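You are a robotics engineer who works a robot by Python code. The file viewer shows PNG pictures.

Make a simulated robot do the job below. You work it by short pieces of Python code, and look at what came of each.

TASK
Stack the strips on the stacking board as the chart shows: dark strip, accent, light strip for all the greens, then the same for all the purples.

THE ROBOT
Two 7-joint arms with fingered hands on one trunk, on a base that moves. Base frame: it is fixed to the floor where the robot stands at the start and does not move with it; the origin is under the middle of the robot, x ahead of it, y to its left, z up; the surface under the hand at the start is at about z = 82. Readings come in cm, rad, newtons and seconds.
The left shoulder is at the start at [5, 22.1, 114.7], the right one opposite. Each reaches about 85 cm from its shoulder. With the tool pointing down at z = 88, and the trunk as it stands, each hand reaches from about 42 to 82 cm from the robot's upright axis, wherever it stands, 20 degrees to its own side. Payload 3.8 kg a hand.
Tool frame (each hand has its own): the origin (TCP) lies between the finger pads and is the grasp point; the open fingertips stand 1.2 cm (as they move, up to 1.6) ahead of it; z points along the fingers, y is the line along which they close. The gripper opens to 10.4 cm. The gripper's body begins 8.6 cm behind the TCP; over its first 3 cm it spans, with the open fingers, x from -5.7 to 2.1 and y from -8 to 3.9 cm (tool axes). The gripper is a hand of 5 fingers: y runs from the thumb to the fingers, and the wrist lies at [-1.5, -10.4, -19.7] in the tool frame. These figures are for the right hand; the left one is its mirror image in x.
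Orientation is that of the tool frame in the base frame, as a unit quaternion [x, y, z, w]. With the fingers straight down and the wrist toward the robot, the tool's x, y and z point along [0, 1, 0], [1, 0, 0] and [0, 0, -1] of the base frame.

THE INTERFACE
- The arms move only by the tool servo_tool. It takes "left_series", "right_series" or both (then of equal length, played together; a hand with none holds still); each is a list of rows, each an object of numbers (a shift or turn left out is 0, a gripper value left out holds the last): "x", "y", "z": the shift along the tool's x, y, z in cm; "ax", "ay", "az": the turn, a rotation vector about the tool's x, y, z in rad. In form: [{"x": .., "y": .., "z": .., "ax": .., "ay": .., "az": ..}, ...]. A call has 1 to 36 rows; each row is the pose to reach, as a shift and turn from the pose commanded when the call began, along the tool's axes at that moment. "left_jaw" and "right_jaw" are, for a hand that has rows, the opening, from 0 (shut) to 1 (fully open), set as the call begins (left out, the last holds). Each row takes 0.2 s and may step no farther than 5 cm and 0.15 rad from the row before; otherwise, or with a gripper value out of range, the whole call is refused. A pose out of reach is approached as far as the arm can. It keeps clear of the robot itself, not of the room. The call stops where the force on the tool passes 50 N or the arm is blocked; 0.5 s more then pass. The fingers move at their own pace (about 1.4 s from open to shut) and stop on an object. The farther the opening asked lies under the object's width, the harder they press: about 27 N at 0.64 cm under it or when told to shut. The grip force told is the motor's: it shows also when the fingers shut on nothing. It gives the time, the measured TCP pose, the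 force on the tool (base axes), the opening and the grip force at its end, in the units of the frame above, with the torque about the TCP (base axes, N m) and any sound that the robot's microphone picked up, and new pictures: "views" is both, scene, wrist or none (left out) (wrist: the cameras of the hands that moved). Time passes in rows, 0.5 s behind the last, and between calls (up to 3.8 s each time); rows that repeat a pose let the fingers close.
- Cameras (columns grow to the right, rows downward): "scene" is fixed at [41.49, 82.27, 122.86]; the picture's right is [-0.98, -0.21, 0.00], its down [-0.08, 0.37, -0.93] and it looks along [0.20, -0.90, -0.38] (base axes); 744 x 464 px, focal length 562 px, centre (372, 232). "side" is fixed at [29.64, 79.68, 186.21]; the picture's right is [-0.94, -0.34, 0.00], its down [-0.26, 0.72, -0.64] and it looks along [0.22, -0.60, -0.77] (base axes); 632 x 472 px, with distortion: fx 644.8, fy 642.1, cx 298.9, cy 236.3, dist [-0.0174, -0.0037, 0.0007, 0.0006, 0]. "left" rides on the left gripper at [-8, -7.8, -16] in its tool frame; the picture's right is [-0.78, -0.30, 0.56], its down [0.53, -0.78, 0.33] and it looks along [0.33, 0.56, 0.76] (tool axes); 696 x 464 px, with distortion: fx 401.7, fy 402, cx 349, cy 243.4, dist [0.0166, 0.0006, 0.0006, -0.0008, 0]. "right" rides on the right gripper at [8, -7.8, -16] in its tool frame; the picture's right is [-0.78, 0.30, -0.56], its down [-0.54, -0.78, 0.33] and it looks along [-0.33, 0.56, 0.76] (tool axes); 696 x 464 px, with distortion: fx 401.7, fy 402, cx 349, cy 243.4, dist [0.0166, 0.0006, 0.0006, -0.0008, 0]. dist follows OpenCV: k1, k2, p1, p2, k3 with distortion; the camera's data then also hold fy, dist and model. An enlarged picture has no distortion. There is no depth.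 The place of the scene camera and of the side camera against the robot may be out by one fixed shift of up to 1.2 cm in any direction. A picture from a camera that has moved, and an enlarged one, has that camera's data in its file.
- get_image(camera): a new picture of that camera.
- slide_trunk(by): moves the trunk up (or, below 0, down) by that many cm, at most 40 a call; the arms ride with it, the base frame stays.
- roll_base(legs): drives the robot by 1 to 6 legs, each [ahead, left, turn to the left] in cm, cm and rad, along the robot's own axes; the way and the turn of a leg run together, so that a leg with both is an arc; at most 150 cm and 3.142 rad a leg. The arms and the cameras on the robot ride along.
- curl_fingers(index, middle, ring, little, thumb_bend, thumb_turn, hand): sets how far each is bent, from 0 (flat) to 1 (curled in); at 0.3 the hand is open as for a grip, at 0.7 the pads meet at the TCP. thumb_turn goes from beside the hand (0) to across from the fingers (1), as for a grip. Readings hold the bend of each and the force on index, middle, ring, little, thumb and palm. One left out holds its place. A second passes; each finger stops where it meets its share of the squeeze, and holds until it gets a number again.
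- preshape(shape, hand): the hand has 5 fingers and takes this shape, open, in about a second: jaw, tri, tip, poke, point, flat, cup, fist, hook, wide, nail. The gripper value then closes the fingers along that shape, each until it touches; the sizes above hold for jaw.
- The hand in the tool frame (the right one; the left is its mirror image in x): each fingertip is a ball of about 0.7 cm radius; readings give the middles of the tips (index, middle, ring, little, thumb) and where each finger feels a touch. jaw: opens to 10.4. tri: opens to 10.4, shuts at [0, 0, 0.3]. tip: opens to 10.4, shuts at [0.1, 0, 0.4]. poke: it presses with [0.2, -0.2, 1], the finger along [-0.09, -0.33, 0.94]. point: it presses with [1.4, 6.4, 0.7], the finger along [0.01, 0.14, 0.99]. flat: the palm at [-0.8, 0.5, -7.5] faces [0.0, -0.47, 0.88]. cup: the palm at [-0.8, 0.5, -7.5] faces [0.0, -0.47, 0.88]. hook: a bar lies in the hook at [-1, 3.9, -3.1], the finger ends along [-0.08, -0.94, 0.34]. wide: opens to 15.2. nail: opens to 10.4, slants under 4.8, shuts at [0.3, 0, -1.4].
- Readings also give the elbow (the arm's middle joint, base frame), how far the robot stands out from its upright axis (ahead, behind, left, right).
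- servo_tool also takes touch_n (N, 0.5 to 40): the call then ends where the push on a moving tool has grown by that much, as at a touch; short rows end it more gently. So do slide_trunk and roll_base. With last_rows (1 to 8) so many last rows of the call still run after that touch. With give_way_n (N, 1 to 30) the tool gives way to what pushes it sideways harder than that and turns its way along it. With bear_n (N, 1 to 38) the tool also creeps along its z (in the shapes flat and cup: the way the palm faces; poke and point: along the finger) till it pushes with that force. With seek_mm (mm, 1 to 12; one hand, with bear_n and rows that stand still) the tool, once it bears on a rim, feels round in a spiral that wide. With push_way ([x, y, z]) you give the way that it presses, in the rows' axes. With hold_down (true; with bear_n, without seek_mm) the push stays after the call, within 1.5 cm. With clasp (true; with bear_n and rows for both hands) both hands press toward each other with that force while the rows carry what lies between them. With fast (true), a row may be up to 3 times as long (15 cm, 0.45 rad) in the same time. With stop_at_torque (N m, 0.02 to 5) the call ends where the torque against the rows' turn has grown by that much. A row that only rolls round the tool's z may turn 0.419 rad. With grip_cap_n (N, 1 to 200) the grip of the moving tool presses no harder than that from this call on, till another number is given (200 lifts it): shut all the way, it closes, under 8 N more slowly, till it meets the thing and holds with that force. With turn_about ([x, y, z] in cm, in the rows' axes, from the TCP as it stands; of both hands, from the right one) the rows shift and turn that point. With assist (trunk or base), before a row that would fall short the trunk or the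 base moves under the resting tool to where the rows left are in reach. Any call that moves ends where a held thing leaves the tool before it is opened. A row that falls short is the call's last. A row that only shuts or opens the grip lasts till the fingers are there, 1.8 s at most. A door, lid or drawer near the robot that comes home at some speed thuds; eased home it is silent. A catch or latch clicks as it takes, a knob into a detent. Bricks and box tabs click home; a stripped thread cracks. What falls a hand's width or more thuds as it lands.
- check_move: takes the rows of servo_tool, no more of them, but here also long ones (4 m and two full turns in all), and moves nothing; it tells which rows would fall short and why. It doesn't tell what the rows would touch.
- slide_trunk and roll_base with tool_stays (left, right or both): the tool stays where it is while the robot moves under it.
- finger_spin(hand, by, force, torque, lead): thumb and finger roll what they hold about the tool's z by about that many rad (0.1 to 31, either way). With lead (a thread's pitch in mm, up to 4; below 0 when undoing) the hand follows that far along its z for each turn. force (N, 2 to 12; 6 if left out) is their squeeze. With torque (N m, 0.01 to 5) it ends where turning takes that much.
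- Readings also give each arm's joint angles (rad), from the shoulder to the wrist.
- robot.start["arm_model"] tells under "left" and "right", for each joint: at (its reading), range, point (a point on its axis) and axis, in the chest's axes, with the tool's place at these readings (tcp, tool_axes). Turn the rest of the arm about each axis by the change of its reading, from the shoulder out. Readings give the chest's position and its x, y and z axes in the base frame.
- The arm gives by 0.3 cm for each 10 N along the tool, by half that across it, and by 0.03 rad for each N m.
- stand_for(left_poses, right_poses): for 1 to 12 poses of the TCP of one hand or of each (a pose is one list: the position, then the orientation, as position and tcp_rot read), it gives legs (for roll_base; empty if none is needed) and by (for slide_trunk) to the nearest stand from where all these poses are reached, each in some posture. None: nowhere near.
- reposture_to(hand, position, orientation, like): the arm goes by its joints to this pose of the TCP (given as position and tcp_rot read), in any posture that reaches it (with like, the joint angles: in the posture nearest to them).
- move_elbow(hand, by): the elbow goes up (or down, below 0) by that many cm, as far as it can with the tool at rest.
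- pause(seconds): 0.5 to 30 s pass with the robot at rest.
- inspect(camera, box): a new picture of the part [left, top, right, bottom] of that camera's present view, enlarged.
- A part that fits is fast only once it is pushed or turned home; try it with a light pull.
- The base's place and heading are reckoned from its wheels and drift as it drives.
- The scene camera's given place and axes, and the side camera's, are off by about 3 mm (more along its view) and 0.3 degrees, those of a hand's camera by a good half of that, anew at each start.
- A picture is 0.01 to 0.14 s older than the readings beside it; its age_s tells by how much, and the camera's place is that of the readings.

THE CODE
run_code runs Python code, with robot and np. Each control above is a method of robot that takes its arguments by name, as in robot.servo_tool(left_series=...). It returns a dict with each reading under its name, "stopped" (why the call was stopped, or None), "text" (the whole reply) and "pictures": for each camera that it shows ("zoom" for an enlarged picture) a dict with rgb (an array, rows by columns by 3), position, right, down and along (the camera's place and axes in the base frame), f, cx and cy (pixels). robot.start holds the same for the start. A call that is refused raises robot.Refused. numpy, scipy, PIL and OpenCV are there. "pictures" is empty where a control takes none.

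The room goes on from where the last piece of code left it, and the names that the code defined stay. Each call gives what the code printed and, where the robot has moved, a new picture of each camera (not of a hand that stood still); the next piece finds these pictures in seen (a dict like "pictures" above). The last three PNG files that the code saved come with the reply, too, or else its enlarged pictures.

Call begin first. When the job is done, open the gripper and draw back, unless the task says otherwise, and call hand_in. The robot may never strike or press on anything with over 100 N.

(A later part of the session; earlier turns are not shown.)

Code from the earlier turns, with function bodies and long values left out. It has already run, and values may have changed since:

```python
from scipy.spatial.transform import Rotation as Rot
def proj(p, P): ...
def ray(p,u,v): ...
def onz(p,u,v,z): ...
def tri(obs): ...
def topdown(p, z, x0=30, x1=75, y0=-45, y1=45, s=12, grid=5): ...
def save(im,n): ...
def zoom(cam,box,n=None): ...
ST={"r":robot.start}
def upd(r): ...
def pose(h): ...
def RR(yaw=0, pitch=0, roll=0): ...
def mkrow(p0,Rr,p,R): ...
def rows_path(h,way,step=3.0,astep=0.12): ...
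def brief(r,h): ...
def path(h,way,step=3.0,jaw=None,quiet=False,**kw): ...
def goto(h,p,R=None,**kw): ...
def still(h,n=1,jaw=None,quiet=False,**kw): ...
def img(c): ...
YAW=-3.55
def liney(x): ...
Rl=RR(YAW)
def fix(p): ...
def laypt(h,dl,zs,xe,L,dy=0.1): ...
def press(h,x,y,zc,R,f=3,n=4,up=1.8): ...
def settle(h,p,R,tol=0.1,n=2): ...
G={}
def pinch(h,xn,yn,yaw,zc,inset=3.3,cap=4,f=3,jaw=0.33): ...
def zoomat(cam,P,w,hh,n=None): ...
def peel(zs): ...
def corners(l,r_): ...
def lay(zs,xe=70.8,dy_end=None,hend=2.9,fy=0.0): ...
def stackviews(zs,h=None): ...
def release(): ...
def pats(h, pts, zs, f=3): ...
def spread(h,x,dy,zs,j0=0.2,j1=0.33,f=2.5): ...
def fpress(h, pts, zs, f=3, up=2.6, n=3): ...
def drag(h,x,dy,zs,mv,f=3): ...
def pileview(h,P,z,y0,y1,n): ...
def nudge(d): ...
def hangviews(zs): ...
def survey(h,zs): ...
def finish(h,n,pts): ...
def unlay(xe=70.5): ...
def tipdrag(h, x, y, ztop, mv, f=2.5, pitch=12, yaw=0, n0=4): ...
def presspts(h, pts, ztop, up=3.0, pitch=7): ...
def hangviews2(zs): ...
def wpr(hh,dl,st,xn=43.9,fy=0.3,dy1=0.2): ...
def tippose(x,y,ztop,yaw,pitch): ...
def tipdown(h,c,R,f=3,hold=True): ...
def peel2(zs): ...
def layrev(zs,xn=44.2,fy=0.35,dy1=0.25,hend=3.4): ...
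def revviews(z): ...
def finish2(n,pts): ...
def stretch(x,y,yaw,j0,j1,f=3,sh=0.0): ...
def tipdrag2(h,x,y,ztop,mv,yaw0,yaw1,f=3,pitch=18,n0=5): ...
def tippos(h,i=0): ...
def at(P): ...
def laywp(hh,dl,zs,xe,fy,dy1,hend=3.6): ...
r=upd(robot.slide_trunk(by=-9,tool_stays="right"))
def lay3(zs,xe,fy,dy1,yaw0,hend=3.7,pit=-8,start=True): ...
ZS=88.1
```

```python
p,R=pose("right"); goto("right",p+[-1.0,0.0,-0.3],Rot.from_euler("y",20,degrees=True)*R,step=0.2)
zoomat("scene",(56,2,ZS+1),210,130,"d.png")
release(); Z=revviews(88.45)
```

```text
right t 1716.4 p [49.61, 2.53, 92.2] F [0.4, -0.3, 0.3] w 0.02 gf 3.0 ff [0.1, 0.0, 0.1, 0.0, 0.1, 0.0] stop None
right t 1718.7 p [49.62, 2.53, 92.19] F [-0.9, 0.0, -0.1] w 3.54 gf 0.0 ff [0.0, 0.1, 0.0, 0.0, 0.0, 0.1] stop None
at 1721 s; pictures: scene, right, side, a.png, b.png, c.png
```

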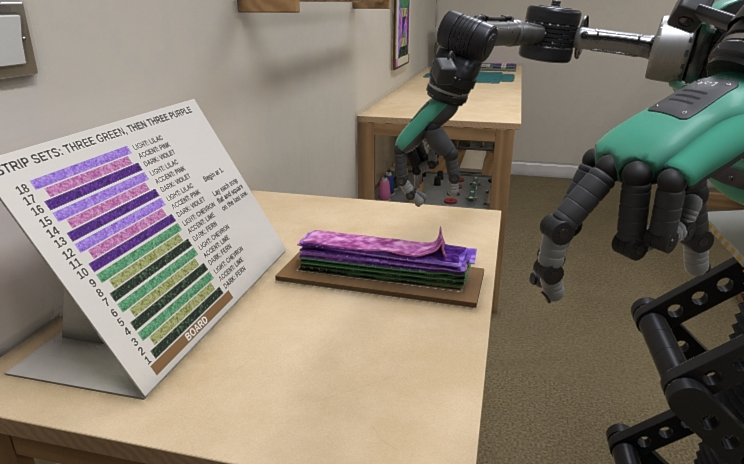

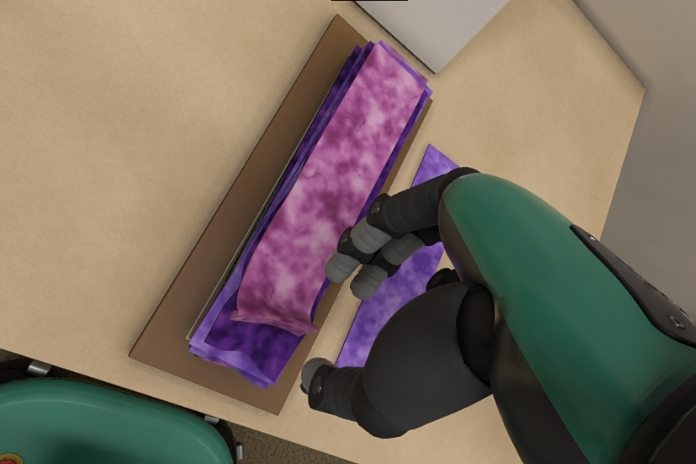

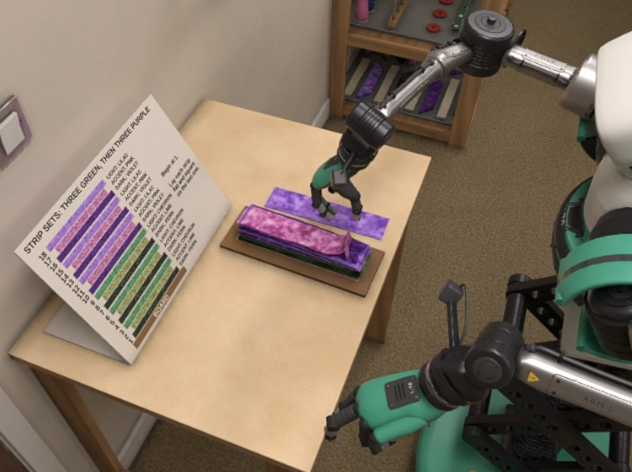

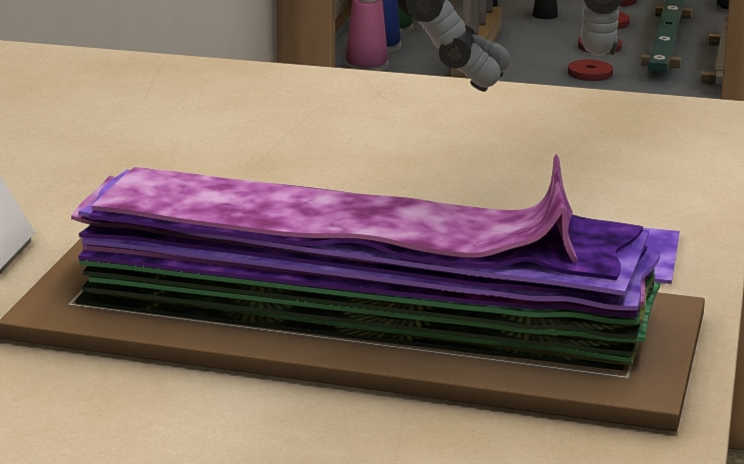

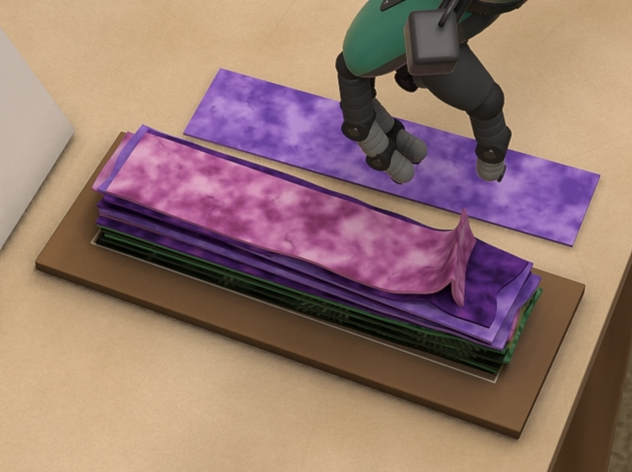

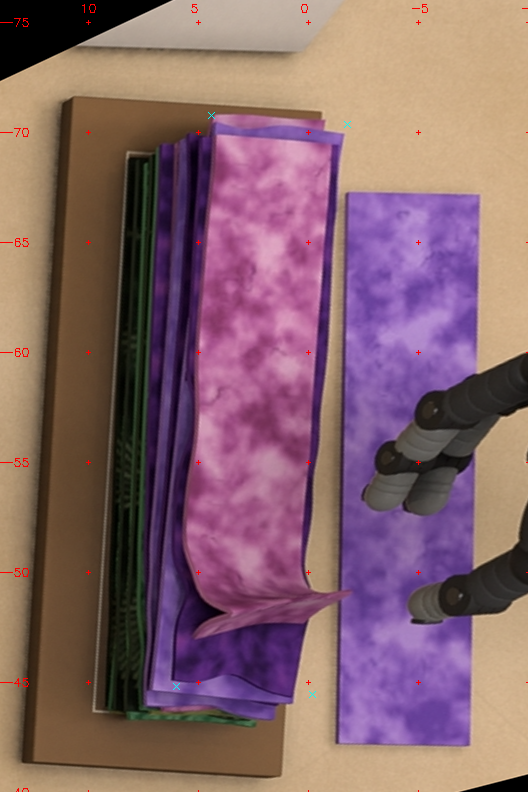

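```python
goto("right",(44,-1,100),RR(YAW,0),jaw=1.0,quiet=True); still("right",3,quiet=True)
Z={}
Z["a"]=fix(zoomat("scene",(48,2.5,88.8),90,60,"a.png"))
Z["b"]=fix(zoomat("side",(48,2.5,88.8),80,60,"b.png"))
zc=img("right")
from PIL import Image as _I
_I.fromarray(zc["rgb"]).save("c.png"); Z["c"]=zc
```

```text
at 1726 s; pictures: scene, right, side, a.png, b.png, c.png
```

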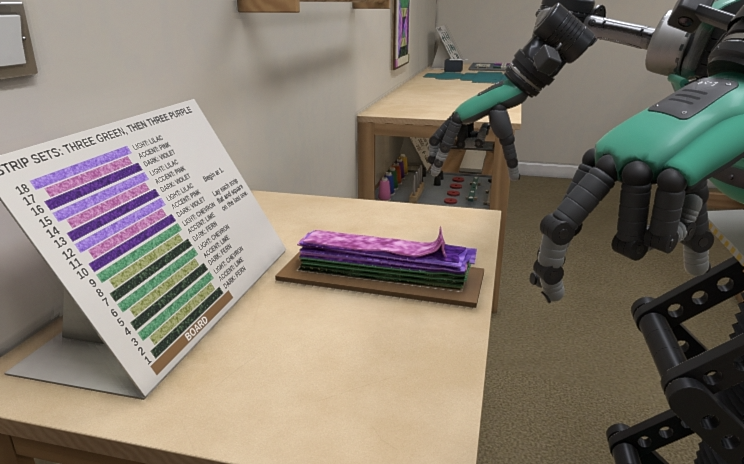

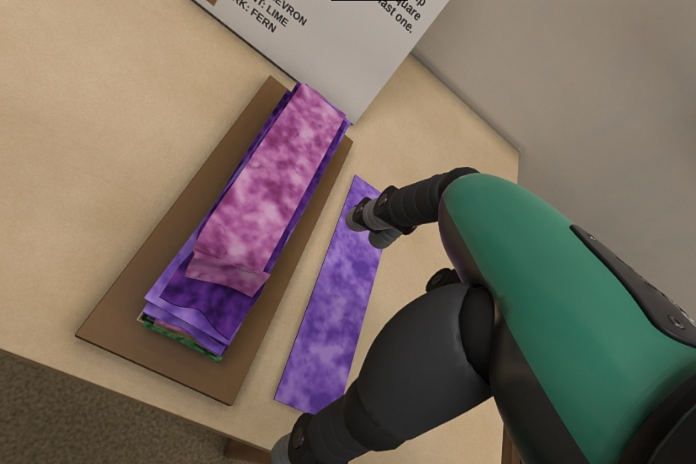

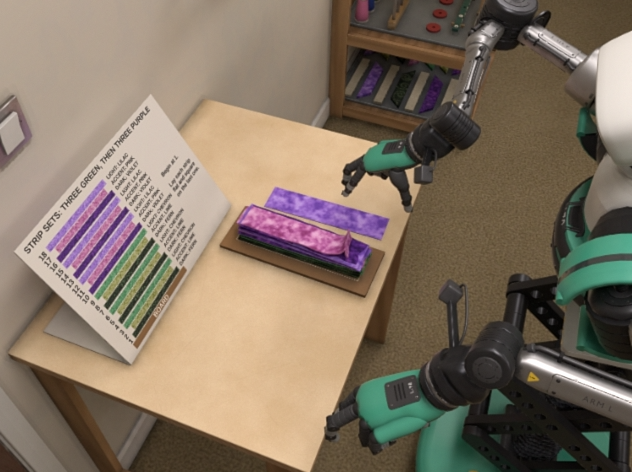

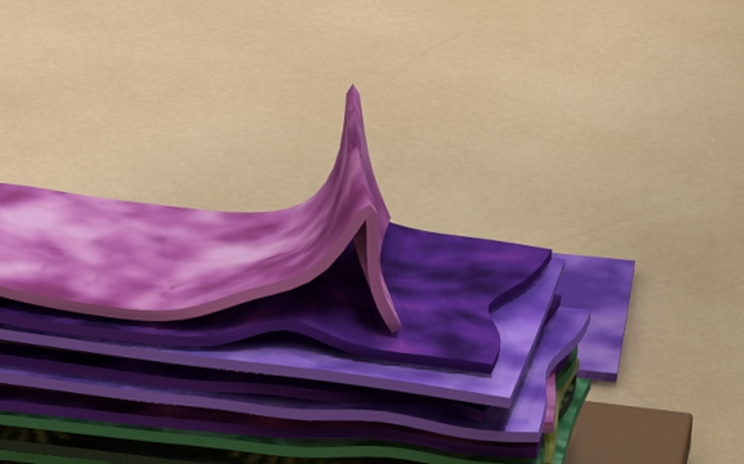

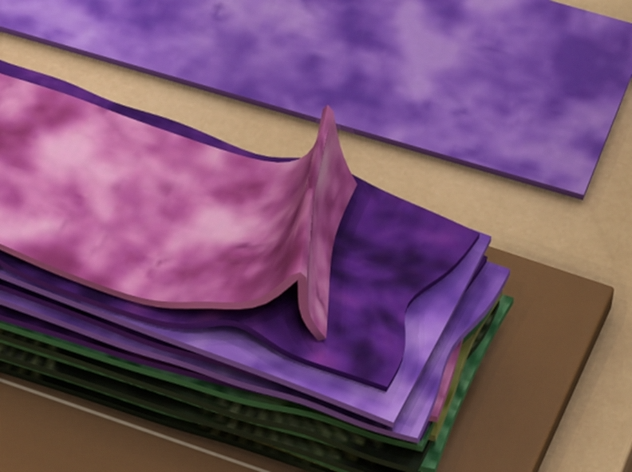

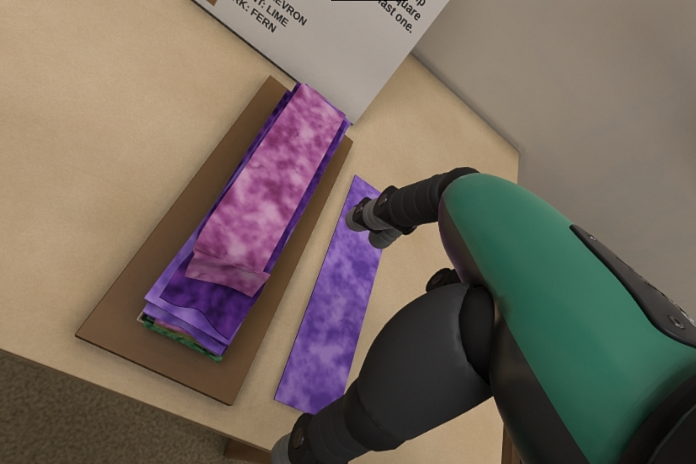

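```python
for n,(a,b,c) in dict(tailL=((398,328),(322,338),(186,275)),tailR=((390,221),(355,183),(252,297)),apexL=((368,207),(302,275),(193,254)),apexR=((353,86),(328,105),(270,275))).items():
    print(n,tri([(Z["a"],*a),(Z["b"],*b),(Z["c"],*c)]))
```

```text
tailL (array([47.18,  5.21, 88.19]), [array([ 3.4, -4.9]), array([-5.3,  5. ]), array([0.9, 1. ])])
tailR (array([47.81,  0.43, 88.38]), [array([ 3.2, -5.1]), array([-5. ,  7.1]), array([1.4, 0.8])])
apexL (array([47.74,  5.62, 90.84]), [array([ 8.8, -4.3]), array([-6.3,  7.2]), array([ 2.4, -0. ])])
apexR (array([48.65,  0.63, 91.32]), [array([ 4.6, -4.1]), array([-5.4,  6.5]), array([1.6, 0.7])])
at 1726 s; pictures: none, as the robot has not moved
```

```python
Rt=RR(2,10)
goto("right",(40,2.8,97),Rt,jaw=1.0,quiet=True); still("right",2,quiet=True)
ft=np.array(ST["r"]["right_fingertips"]); T=(ft[0]+ft[1])/2; print(T)
def at(x,z,y=2.9): return np.array([x,y,z])-Rt.apply(T)
def tips():
    p,R=pose("right"); f=np.array(ST["r"]["right_fingertips"]); print("tips",p+R.apply(f[0]),p+R.apply(f[1]))
path("right",[(at(45.8,93),Rt,1.5),(at(46.0,90.8),Rt,0.6)],quiet=True); tips()
path("right",[(at(47.3,90.75),Rt,0.3),(at(47.96,90.7),Rt,0.2),(at(48.56,90.5),Rt,0.2),(at(49.0,90.1),Rt,0.2)]); tips()
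def nv():
    zoomat("scene",(49,2.5,88.8),100,64,"a.png"); zoomat("side",(49,2.5,88.8),88,66,"b.png"); zoom("right",[200,130,470,310],"c.png")
nv()
```

```text
[0.06 5.81 0.35]
tips [46.06  3.69 90.82] [46.24  1.95 90.77]
right t 1734.3 p [43.24, 2.59, 91.56] F [0.2, -0.2, 0.4] w 9.76 gf 0.1 ff [0.0, 0.0, 0.1, 0.0, 0.0, 0.0] stop None
tips [48.81  3.72 90.23] [48.99  1.99 90.19]
at 1735 s; pictures: scene, right, side, a.png, b.png, c.png
```

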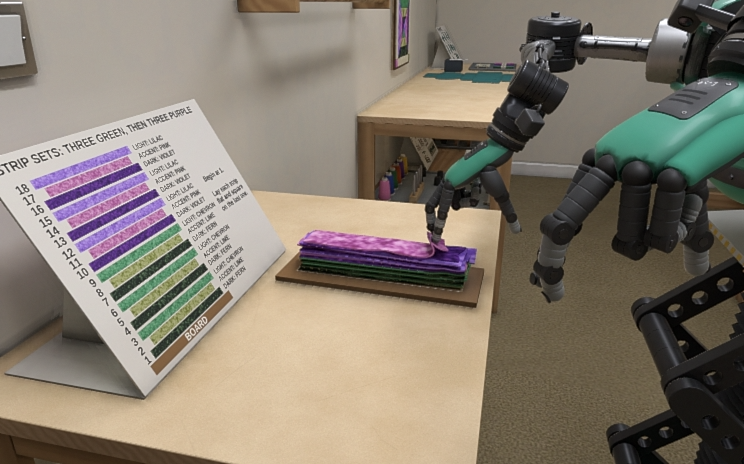

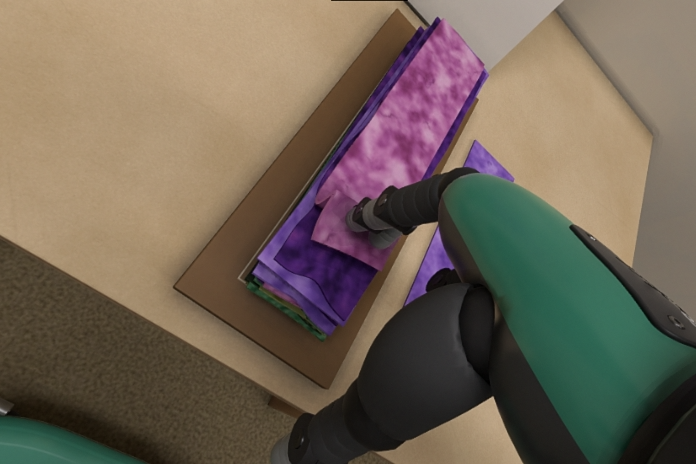

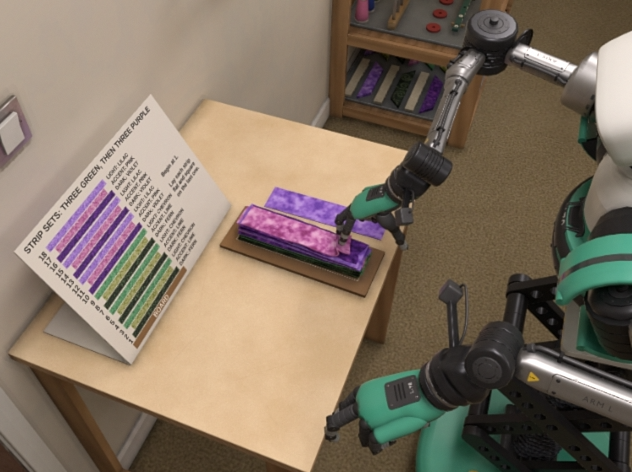

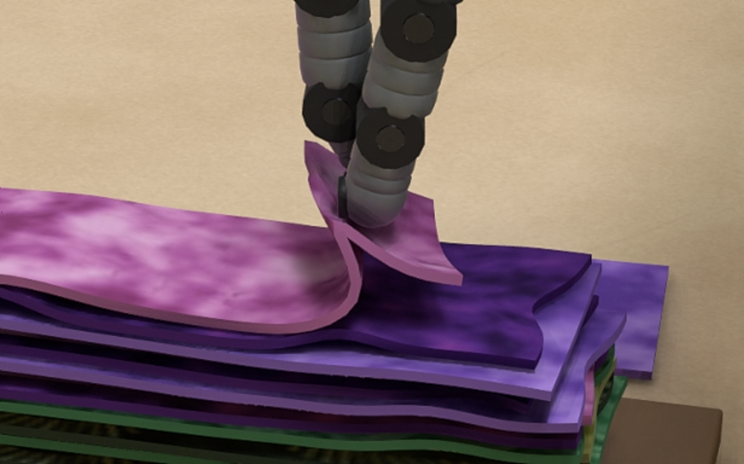

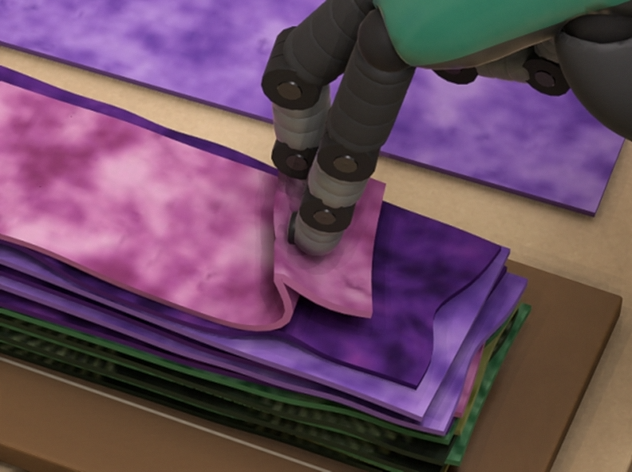

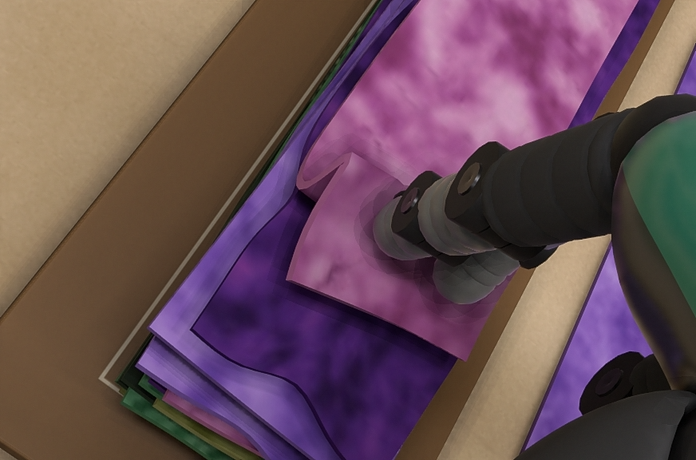

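```python
path("right",[(at(48.6,89.7),Rt,0.2),(at(47.8,89.35),Rt,0.2),(at(46.8,89.1),Rt,0.2)]); tips(); nv()
```

```text
right t 1740.1 p [41.23, 2.6, 90.53] F [-0.2, 0.1, 0.9] w 9.78 gf 0.1 ff [0.0, 0.1, 0.0, 0.1, 0.0, 0.0] stop None
tips [46.81  3.71 89.23] [46.98  1.97 89.17]
at 1741 s; pictures: scene, right, side, a.png, b.png, c.png
```

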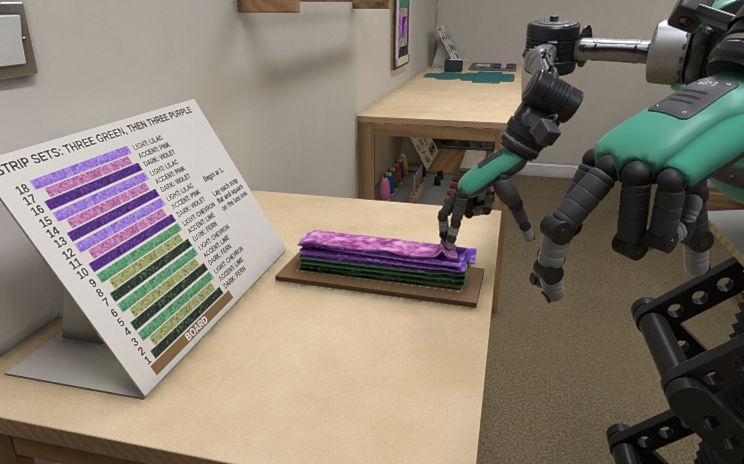

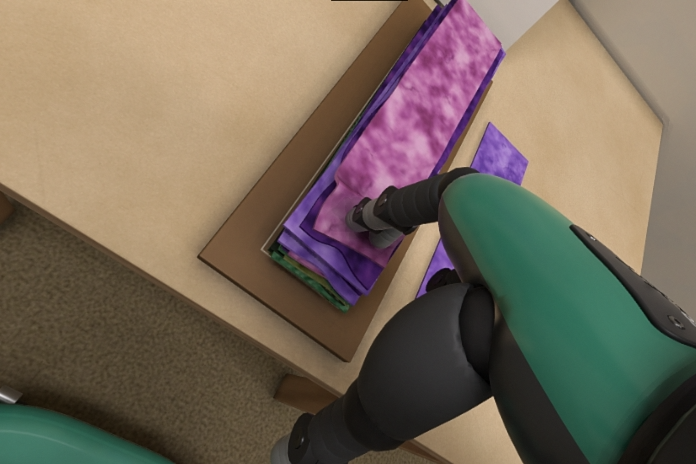

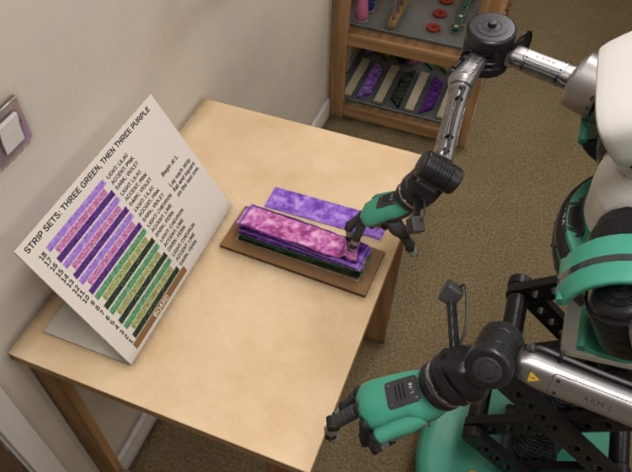

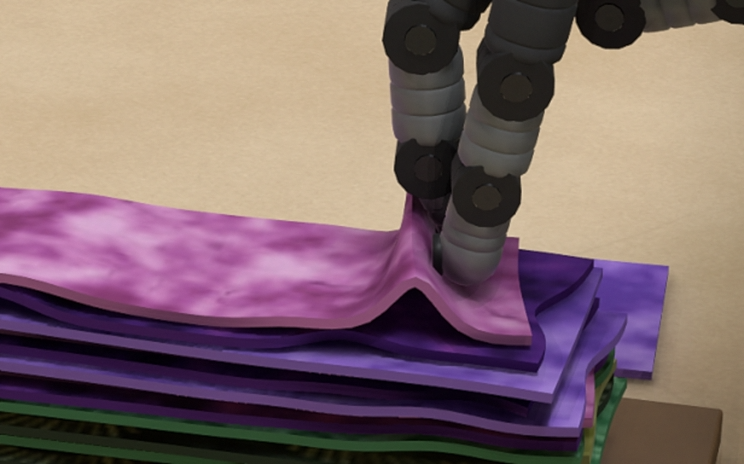

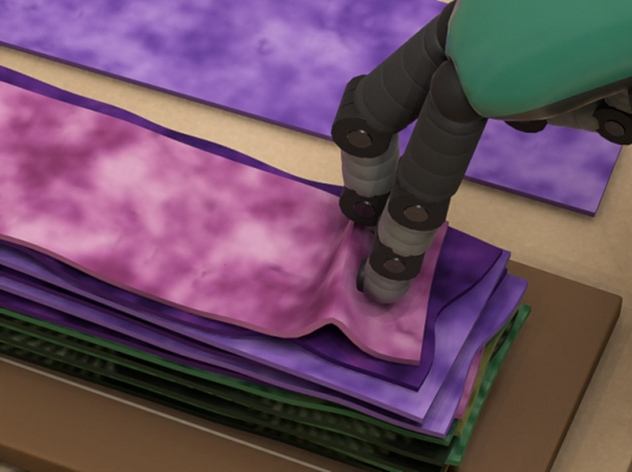

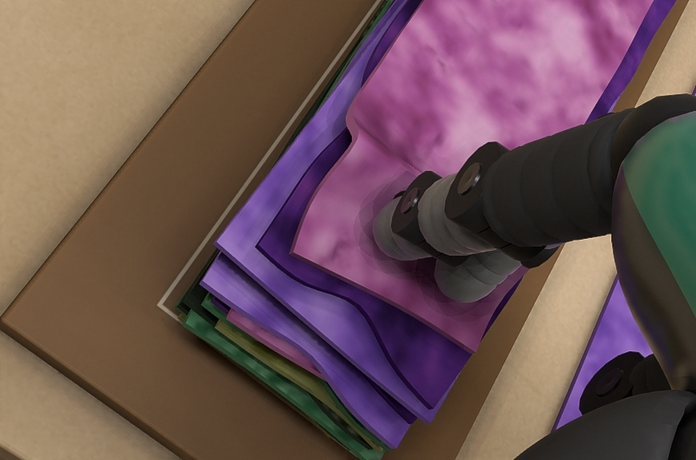

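```python
path("right",[(at(45.9,88.95),Rt,0.15)]); tips()
path("right",[(at(45.9,93),Rt,0.7)],quiet=True)
zc=survey("right",88.35); zoomat("scene",(49,2.5,88.3),100,64,"c.png")
```

```text
right t 1744.6 p [40.31, 2.65, 90.29] F [-0.2, -0.7, 0.3] w 9.78 gf 0.1 ff [0.1, 0.1, 0.0, 0.0, 0.1, 0.0] stop None
tips [45.89  3.76 88.99] [46.11  1.96 89.01]
at 1750 s; pictures: scene, right, side, b.png, a.png, c.png
```

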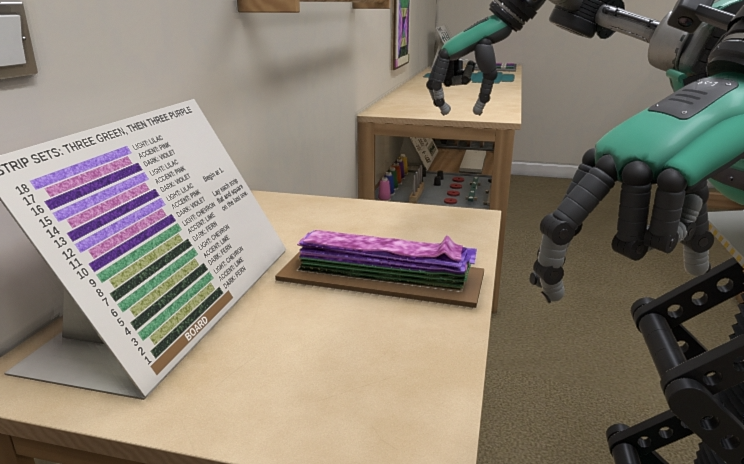

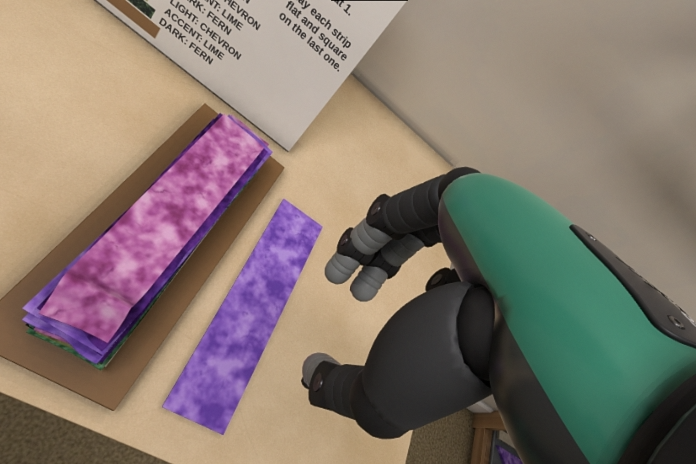

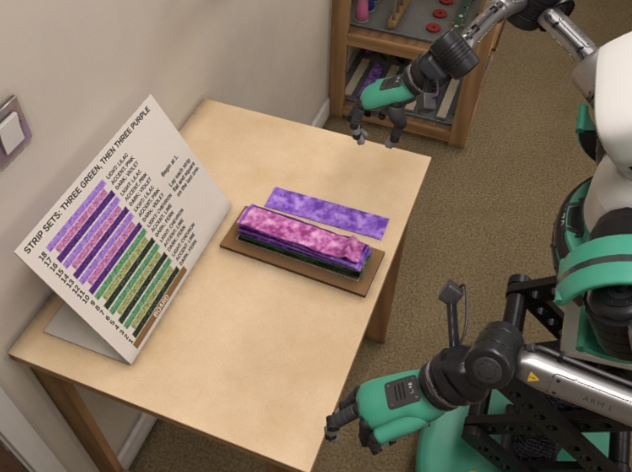

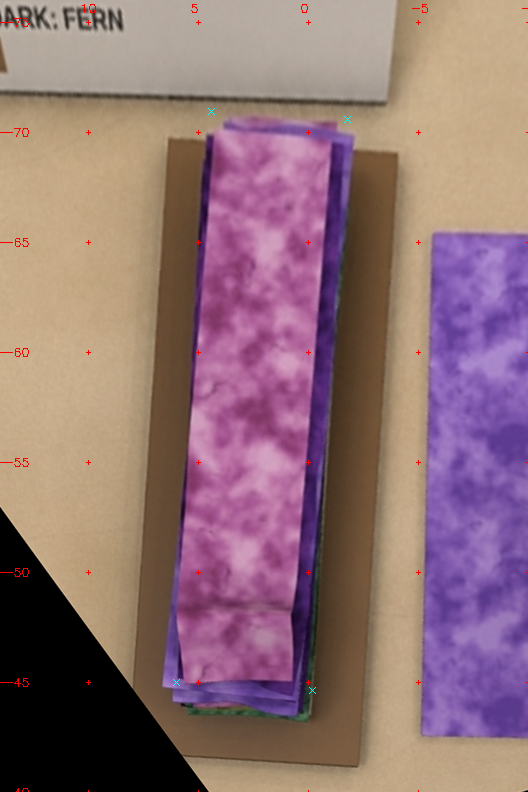

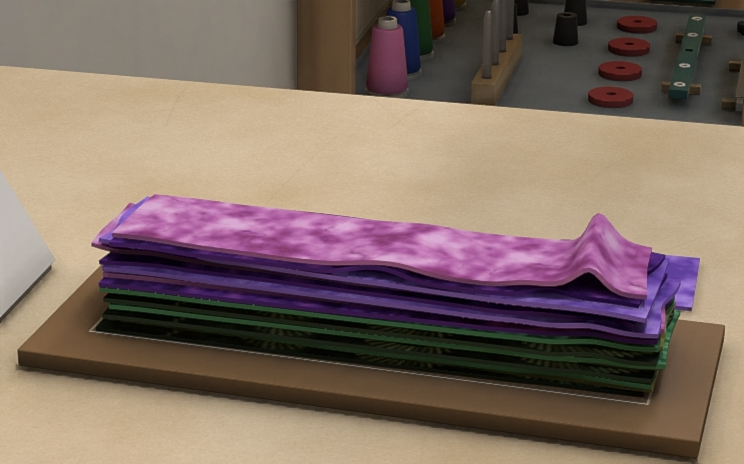

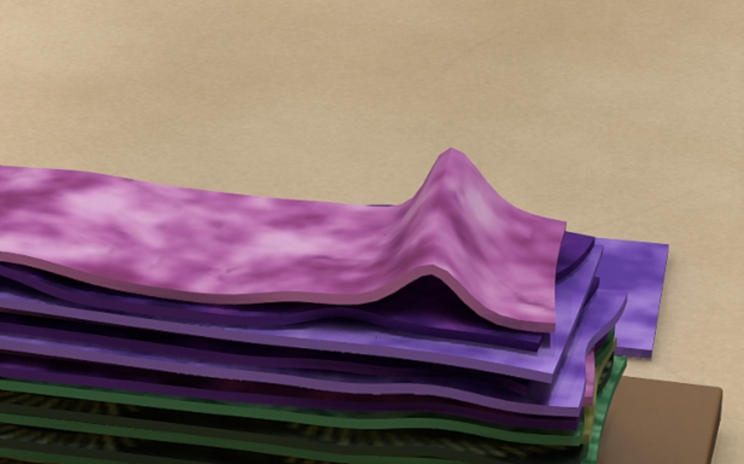

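```python
Rt=RR(YAW,14)
goto("right",(58,2,97),Rt,jaw=1.0,quiet=True); still("right",3,quiet=True)
ft=np.array(ST["r"]["right_fingertips"]); T=(ft[0]+ft[1])/2
y0=liney(67)+0.3
path("right",[(at(66.8,91,y0),Rt,1.5),(at(66.8,88.6,y0),Rt,0.4)],quiet=True); tips()
path("right",[(at(67.7,88.6,y0-0.05),Rt,0.15)]); tips()
path("right",[(at(67.7,93,y0),Rt,0.7)],quiet=True)
p,_=pose("right"); goto("right",p+[-6,0,2],Rl,quiet=True)
finish("right",17,((47.9,0.3),(47.6,-0.9),(47.6,1.4),(45.6,0.3)))
```

```text
tips [66.86  2.44 88.81] [66.75  0.63 88.74]
right t 1758.6 p [62.12, 1.9, 90.24] F [-0.7, 0.3, 1.2] w 9.74 gf 0.1 ff [0.0, 0.1, 0.0, 0.1, 0.0, 0.0] stop None
tips [67.82  2.44 88.53] [67.79  0.59 88.39]
right t 1767.0 p [42.03, 3.27, 88.54] F [-0.7, -0.8, 1.5] w 9.66 gf 0.1 ff [0.1, 0.0, 0.0, 0.1, 0.0, 0.0] stop None
right t 1771.8 p [41.79, 2.02, 88.26] F [1.2, -1.6, 2.5] w 9.83 gf 0.1 ff [0.1, 0.0, 0.1, 0.0, 0.0, 0.1] stop None
right t 1776.3 p [41.8, 4.23, 88.64] F [0.5, -0.5, 3.2] w 9.64 gf 0.0 ff [0.0, 0.0, 0.1, 0.0, 0.1, 0.0] stop None
right t 1781.1 p [39.73, 3.34, 88.34] F [0.5, 0.0, 1.5] w 9.55 gf 0.0 ff [0.0, 0.0, 0.0, 0.0, 0.0, 0.0] stop None
at 1787 s; pictures: scene, right, side, b.png, a.png, c.png
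```

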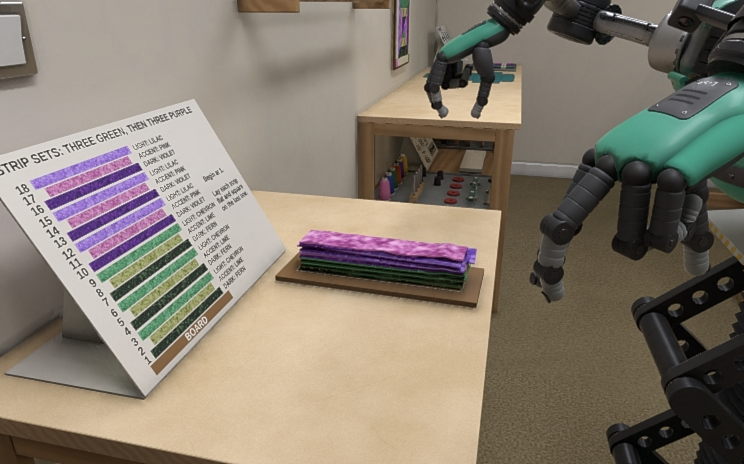

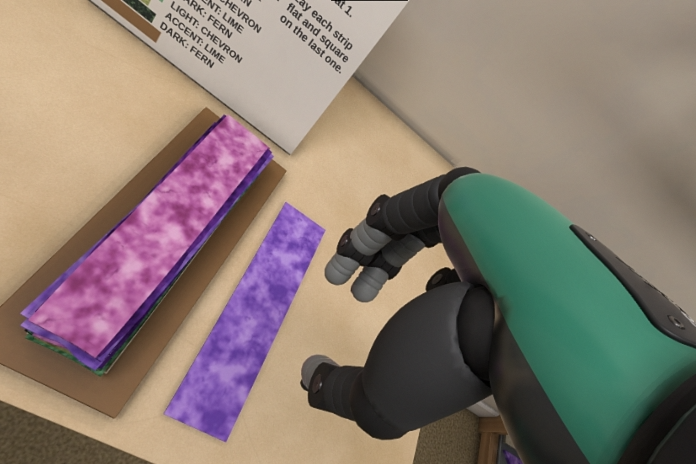

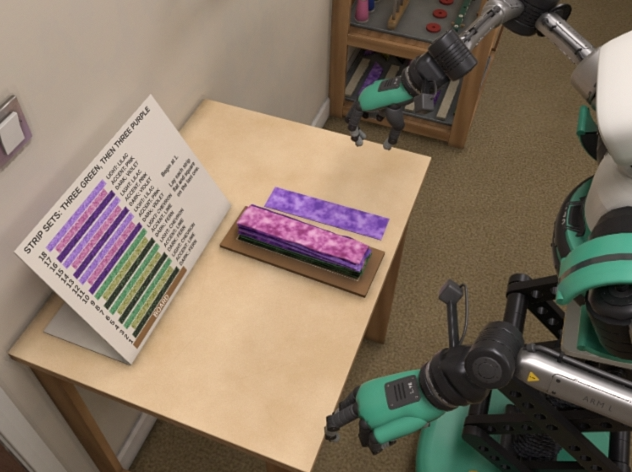

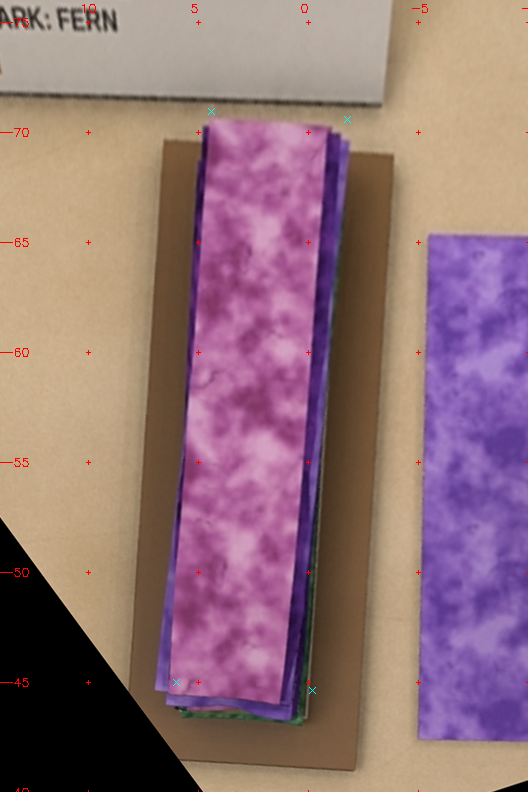

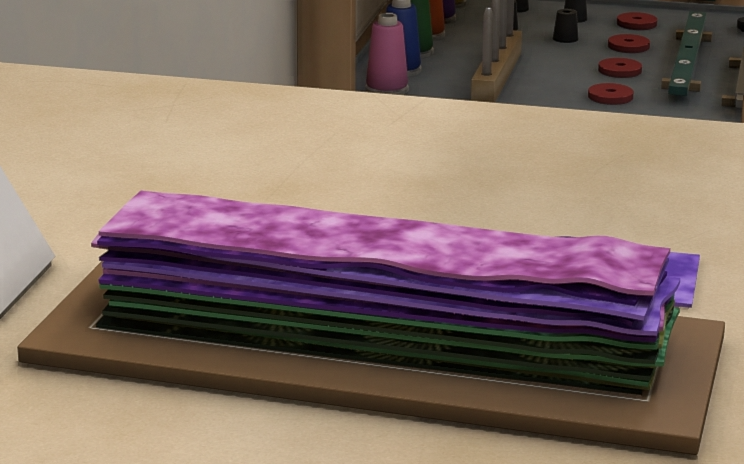

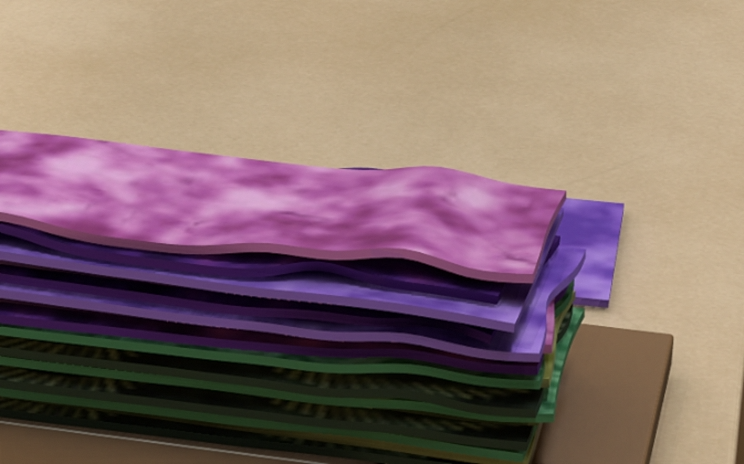

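```python
zc=pileview("right",(46,-18,103),82.27,-26,4,"c.png")
```

```text
at 1792 s; pictures: scene, right, side, c.png
```

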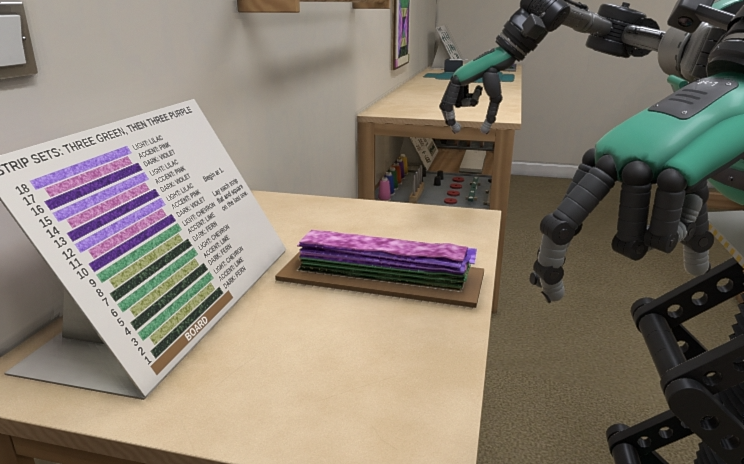

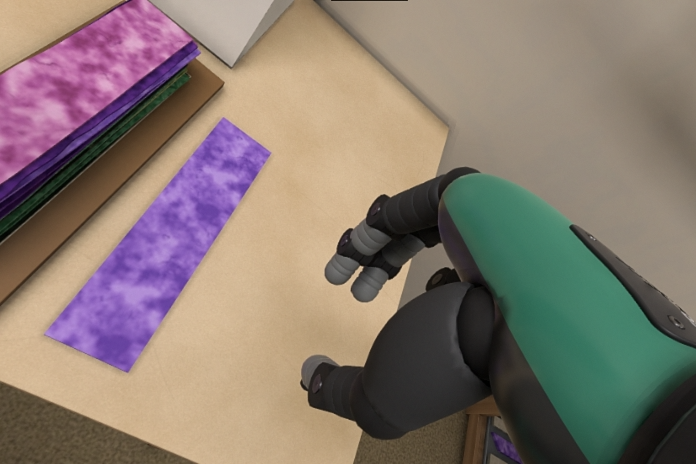

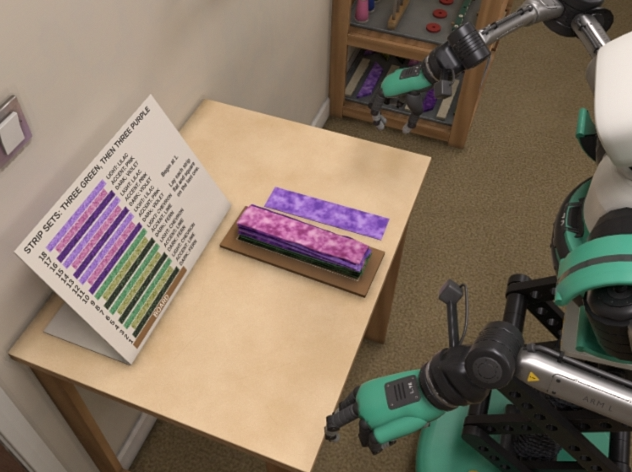

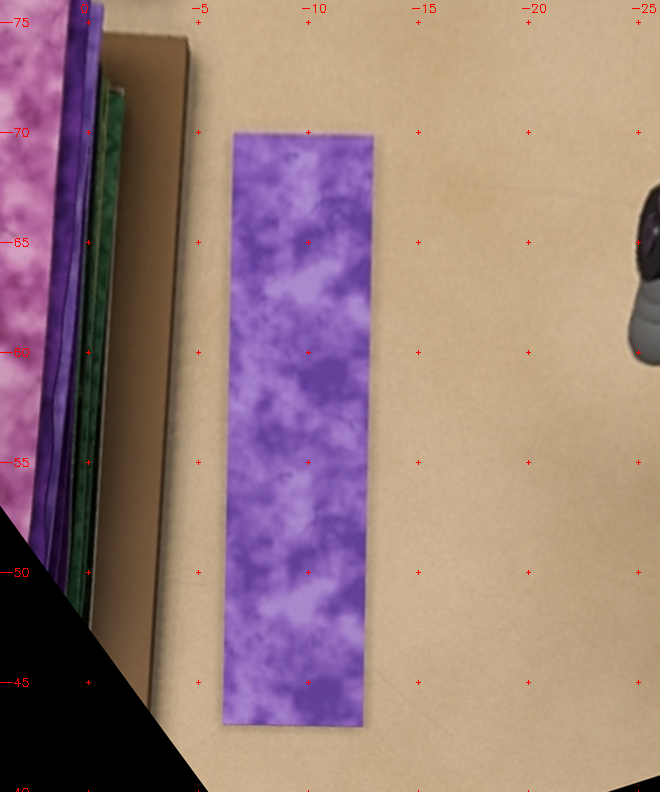

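```python
pinch("right",69.85,-10.0,-1.0,83.4,inset=-3.2,cap=3,f=2.5)
zoomat("side",(65,-10,85),110,82,"a.png"); zoom("right",[200,200,500,400],"b.png")
```

```text
right t 1799.6 p [66.68, -9.97, 83.35] F [-0.6, 0.2, 2.1] w 3.53 gf 0.0 ff [0.0, 0.0, 0.0, 0.1, 0.0, 0.0] stop None
right t 1802.1 p [66.64, -9.97, 83.44] F [-1.1, -0.6, 3.2] w 0.01 gf 3.4 ff [0.0, 0.0, 0.0, 0.0, 0.0, 0.0] stop None
inset -3.21 dy -0.03 [[0.99, 0.38, 0.44], [-0.86, 0.46, 0.48], [-2.54, -0.69, -5.95], [-3.77, -0.78, -6.51], [0.02, -0.96, 0.4]]
right t 1804.0 p [67.15, -9.91, 87.46] F [-0.2, 0.5, 0.2] w 0.01 gf 3.0 ff [0.0, 0.1, 0.0, 0.1, 0.0, 0.0] stop None
at 1804 s; pictures: scene, right, side, a.png, b.png
```

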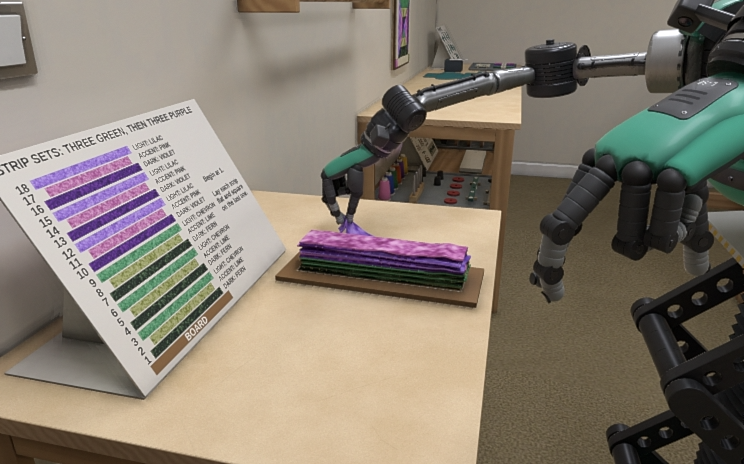

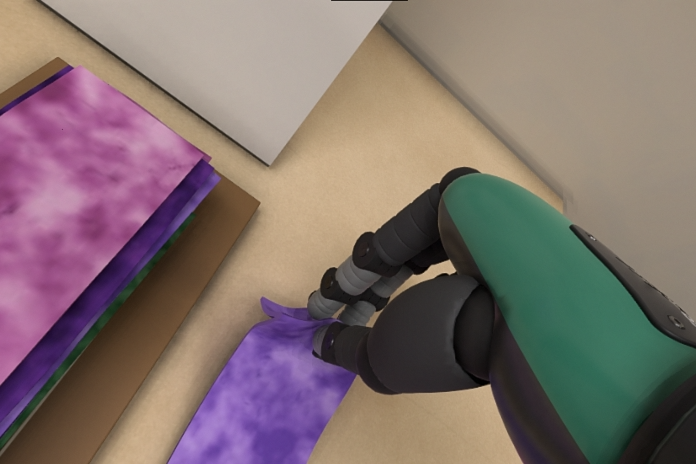

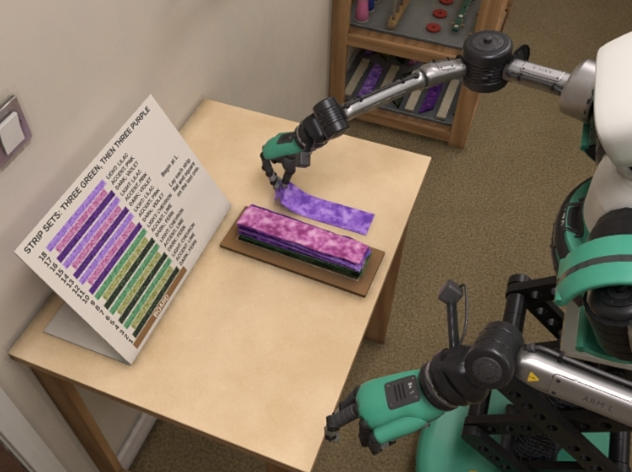

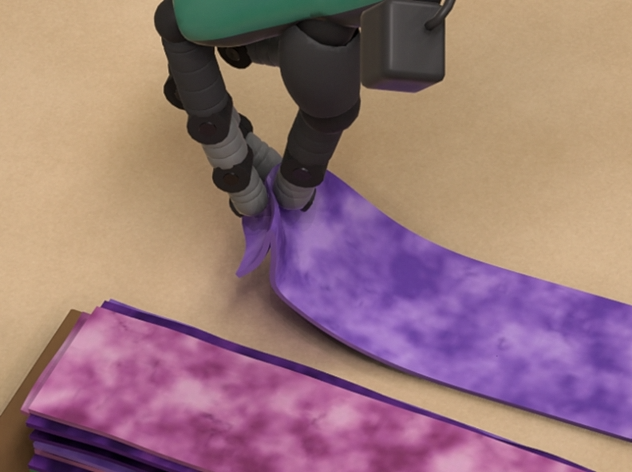

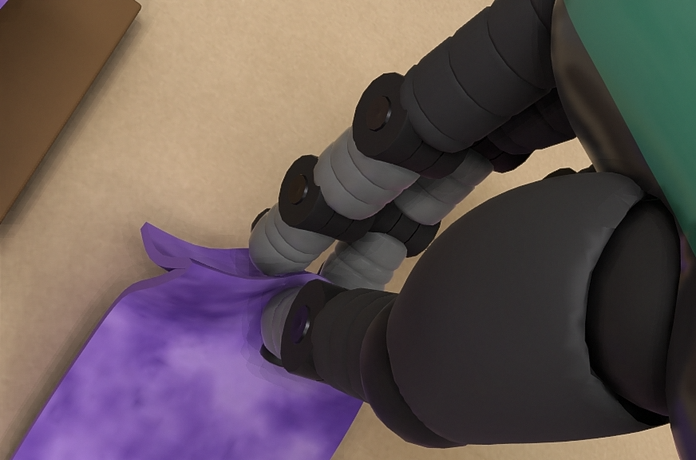

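```python
ZS=88.45; peel2(ZS); Z=hangviews2(ZS)
```

```text
right t 1815.4 p [45.84, 3.05, 114.84] F [-0.1, -0.3, 0.1] w 0.01 gf 3.2 ff [0.0, 0.1, 0.0, 0.1, 0.0, 0.0] stop None
at 1821 s; pictures: scene, right, side, a.png, b.png, c.png
```

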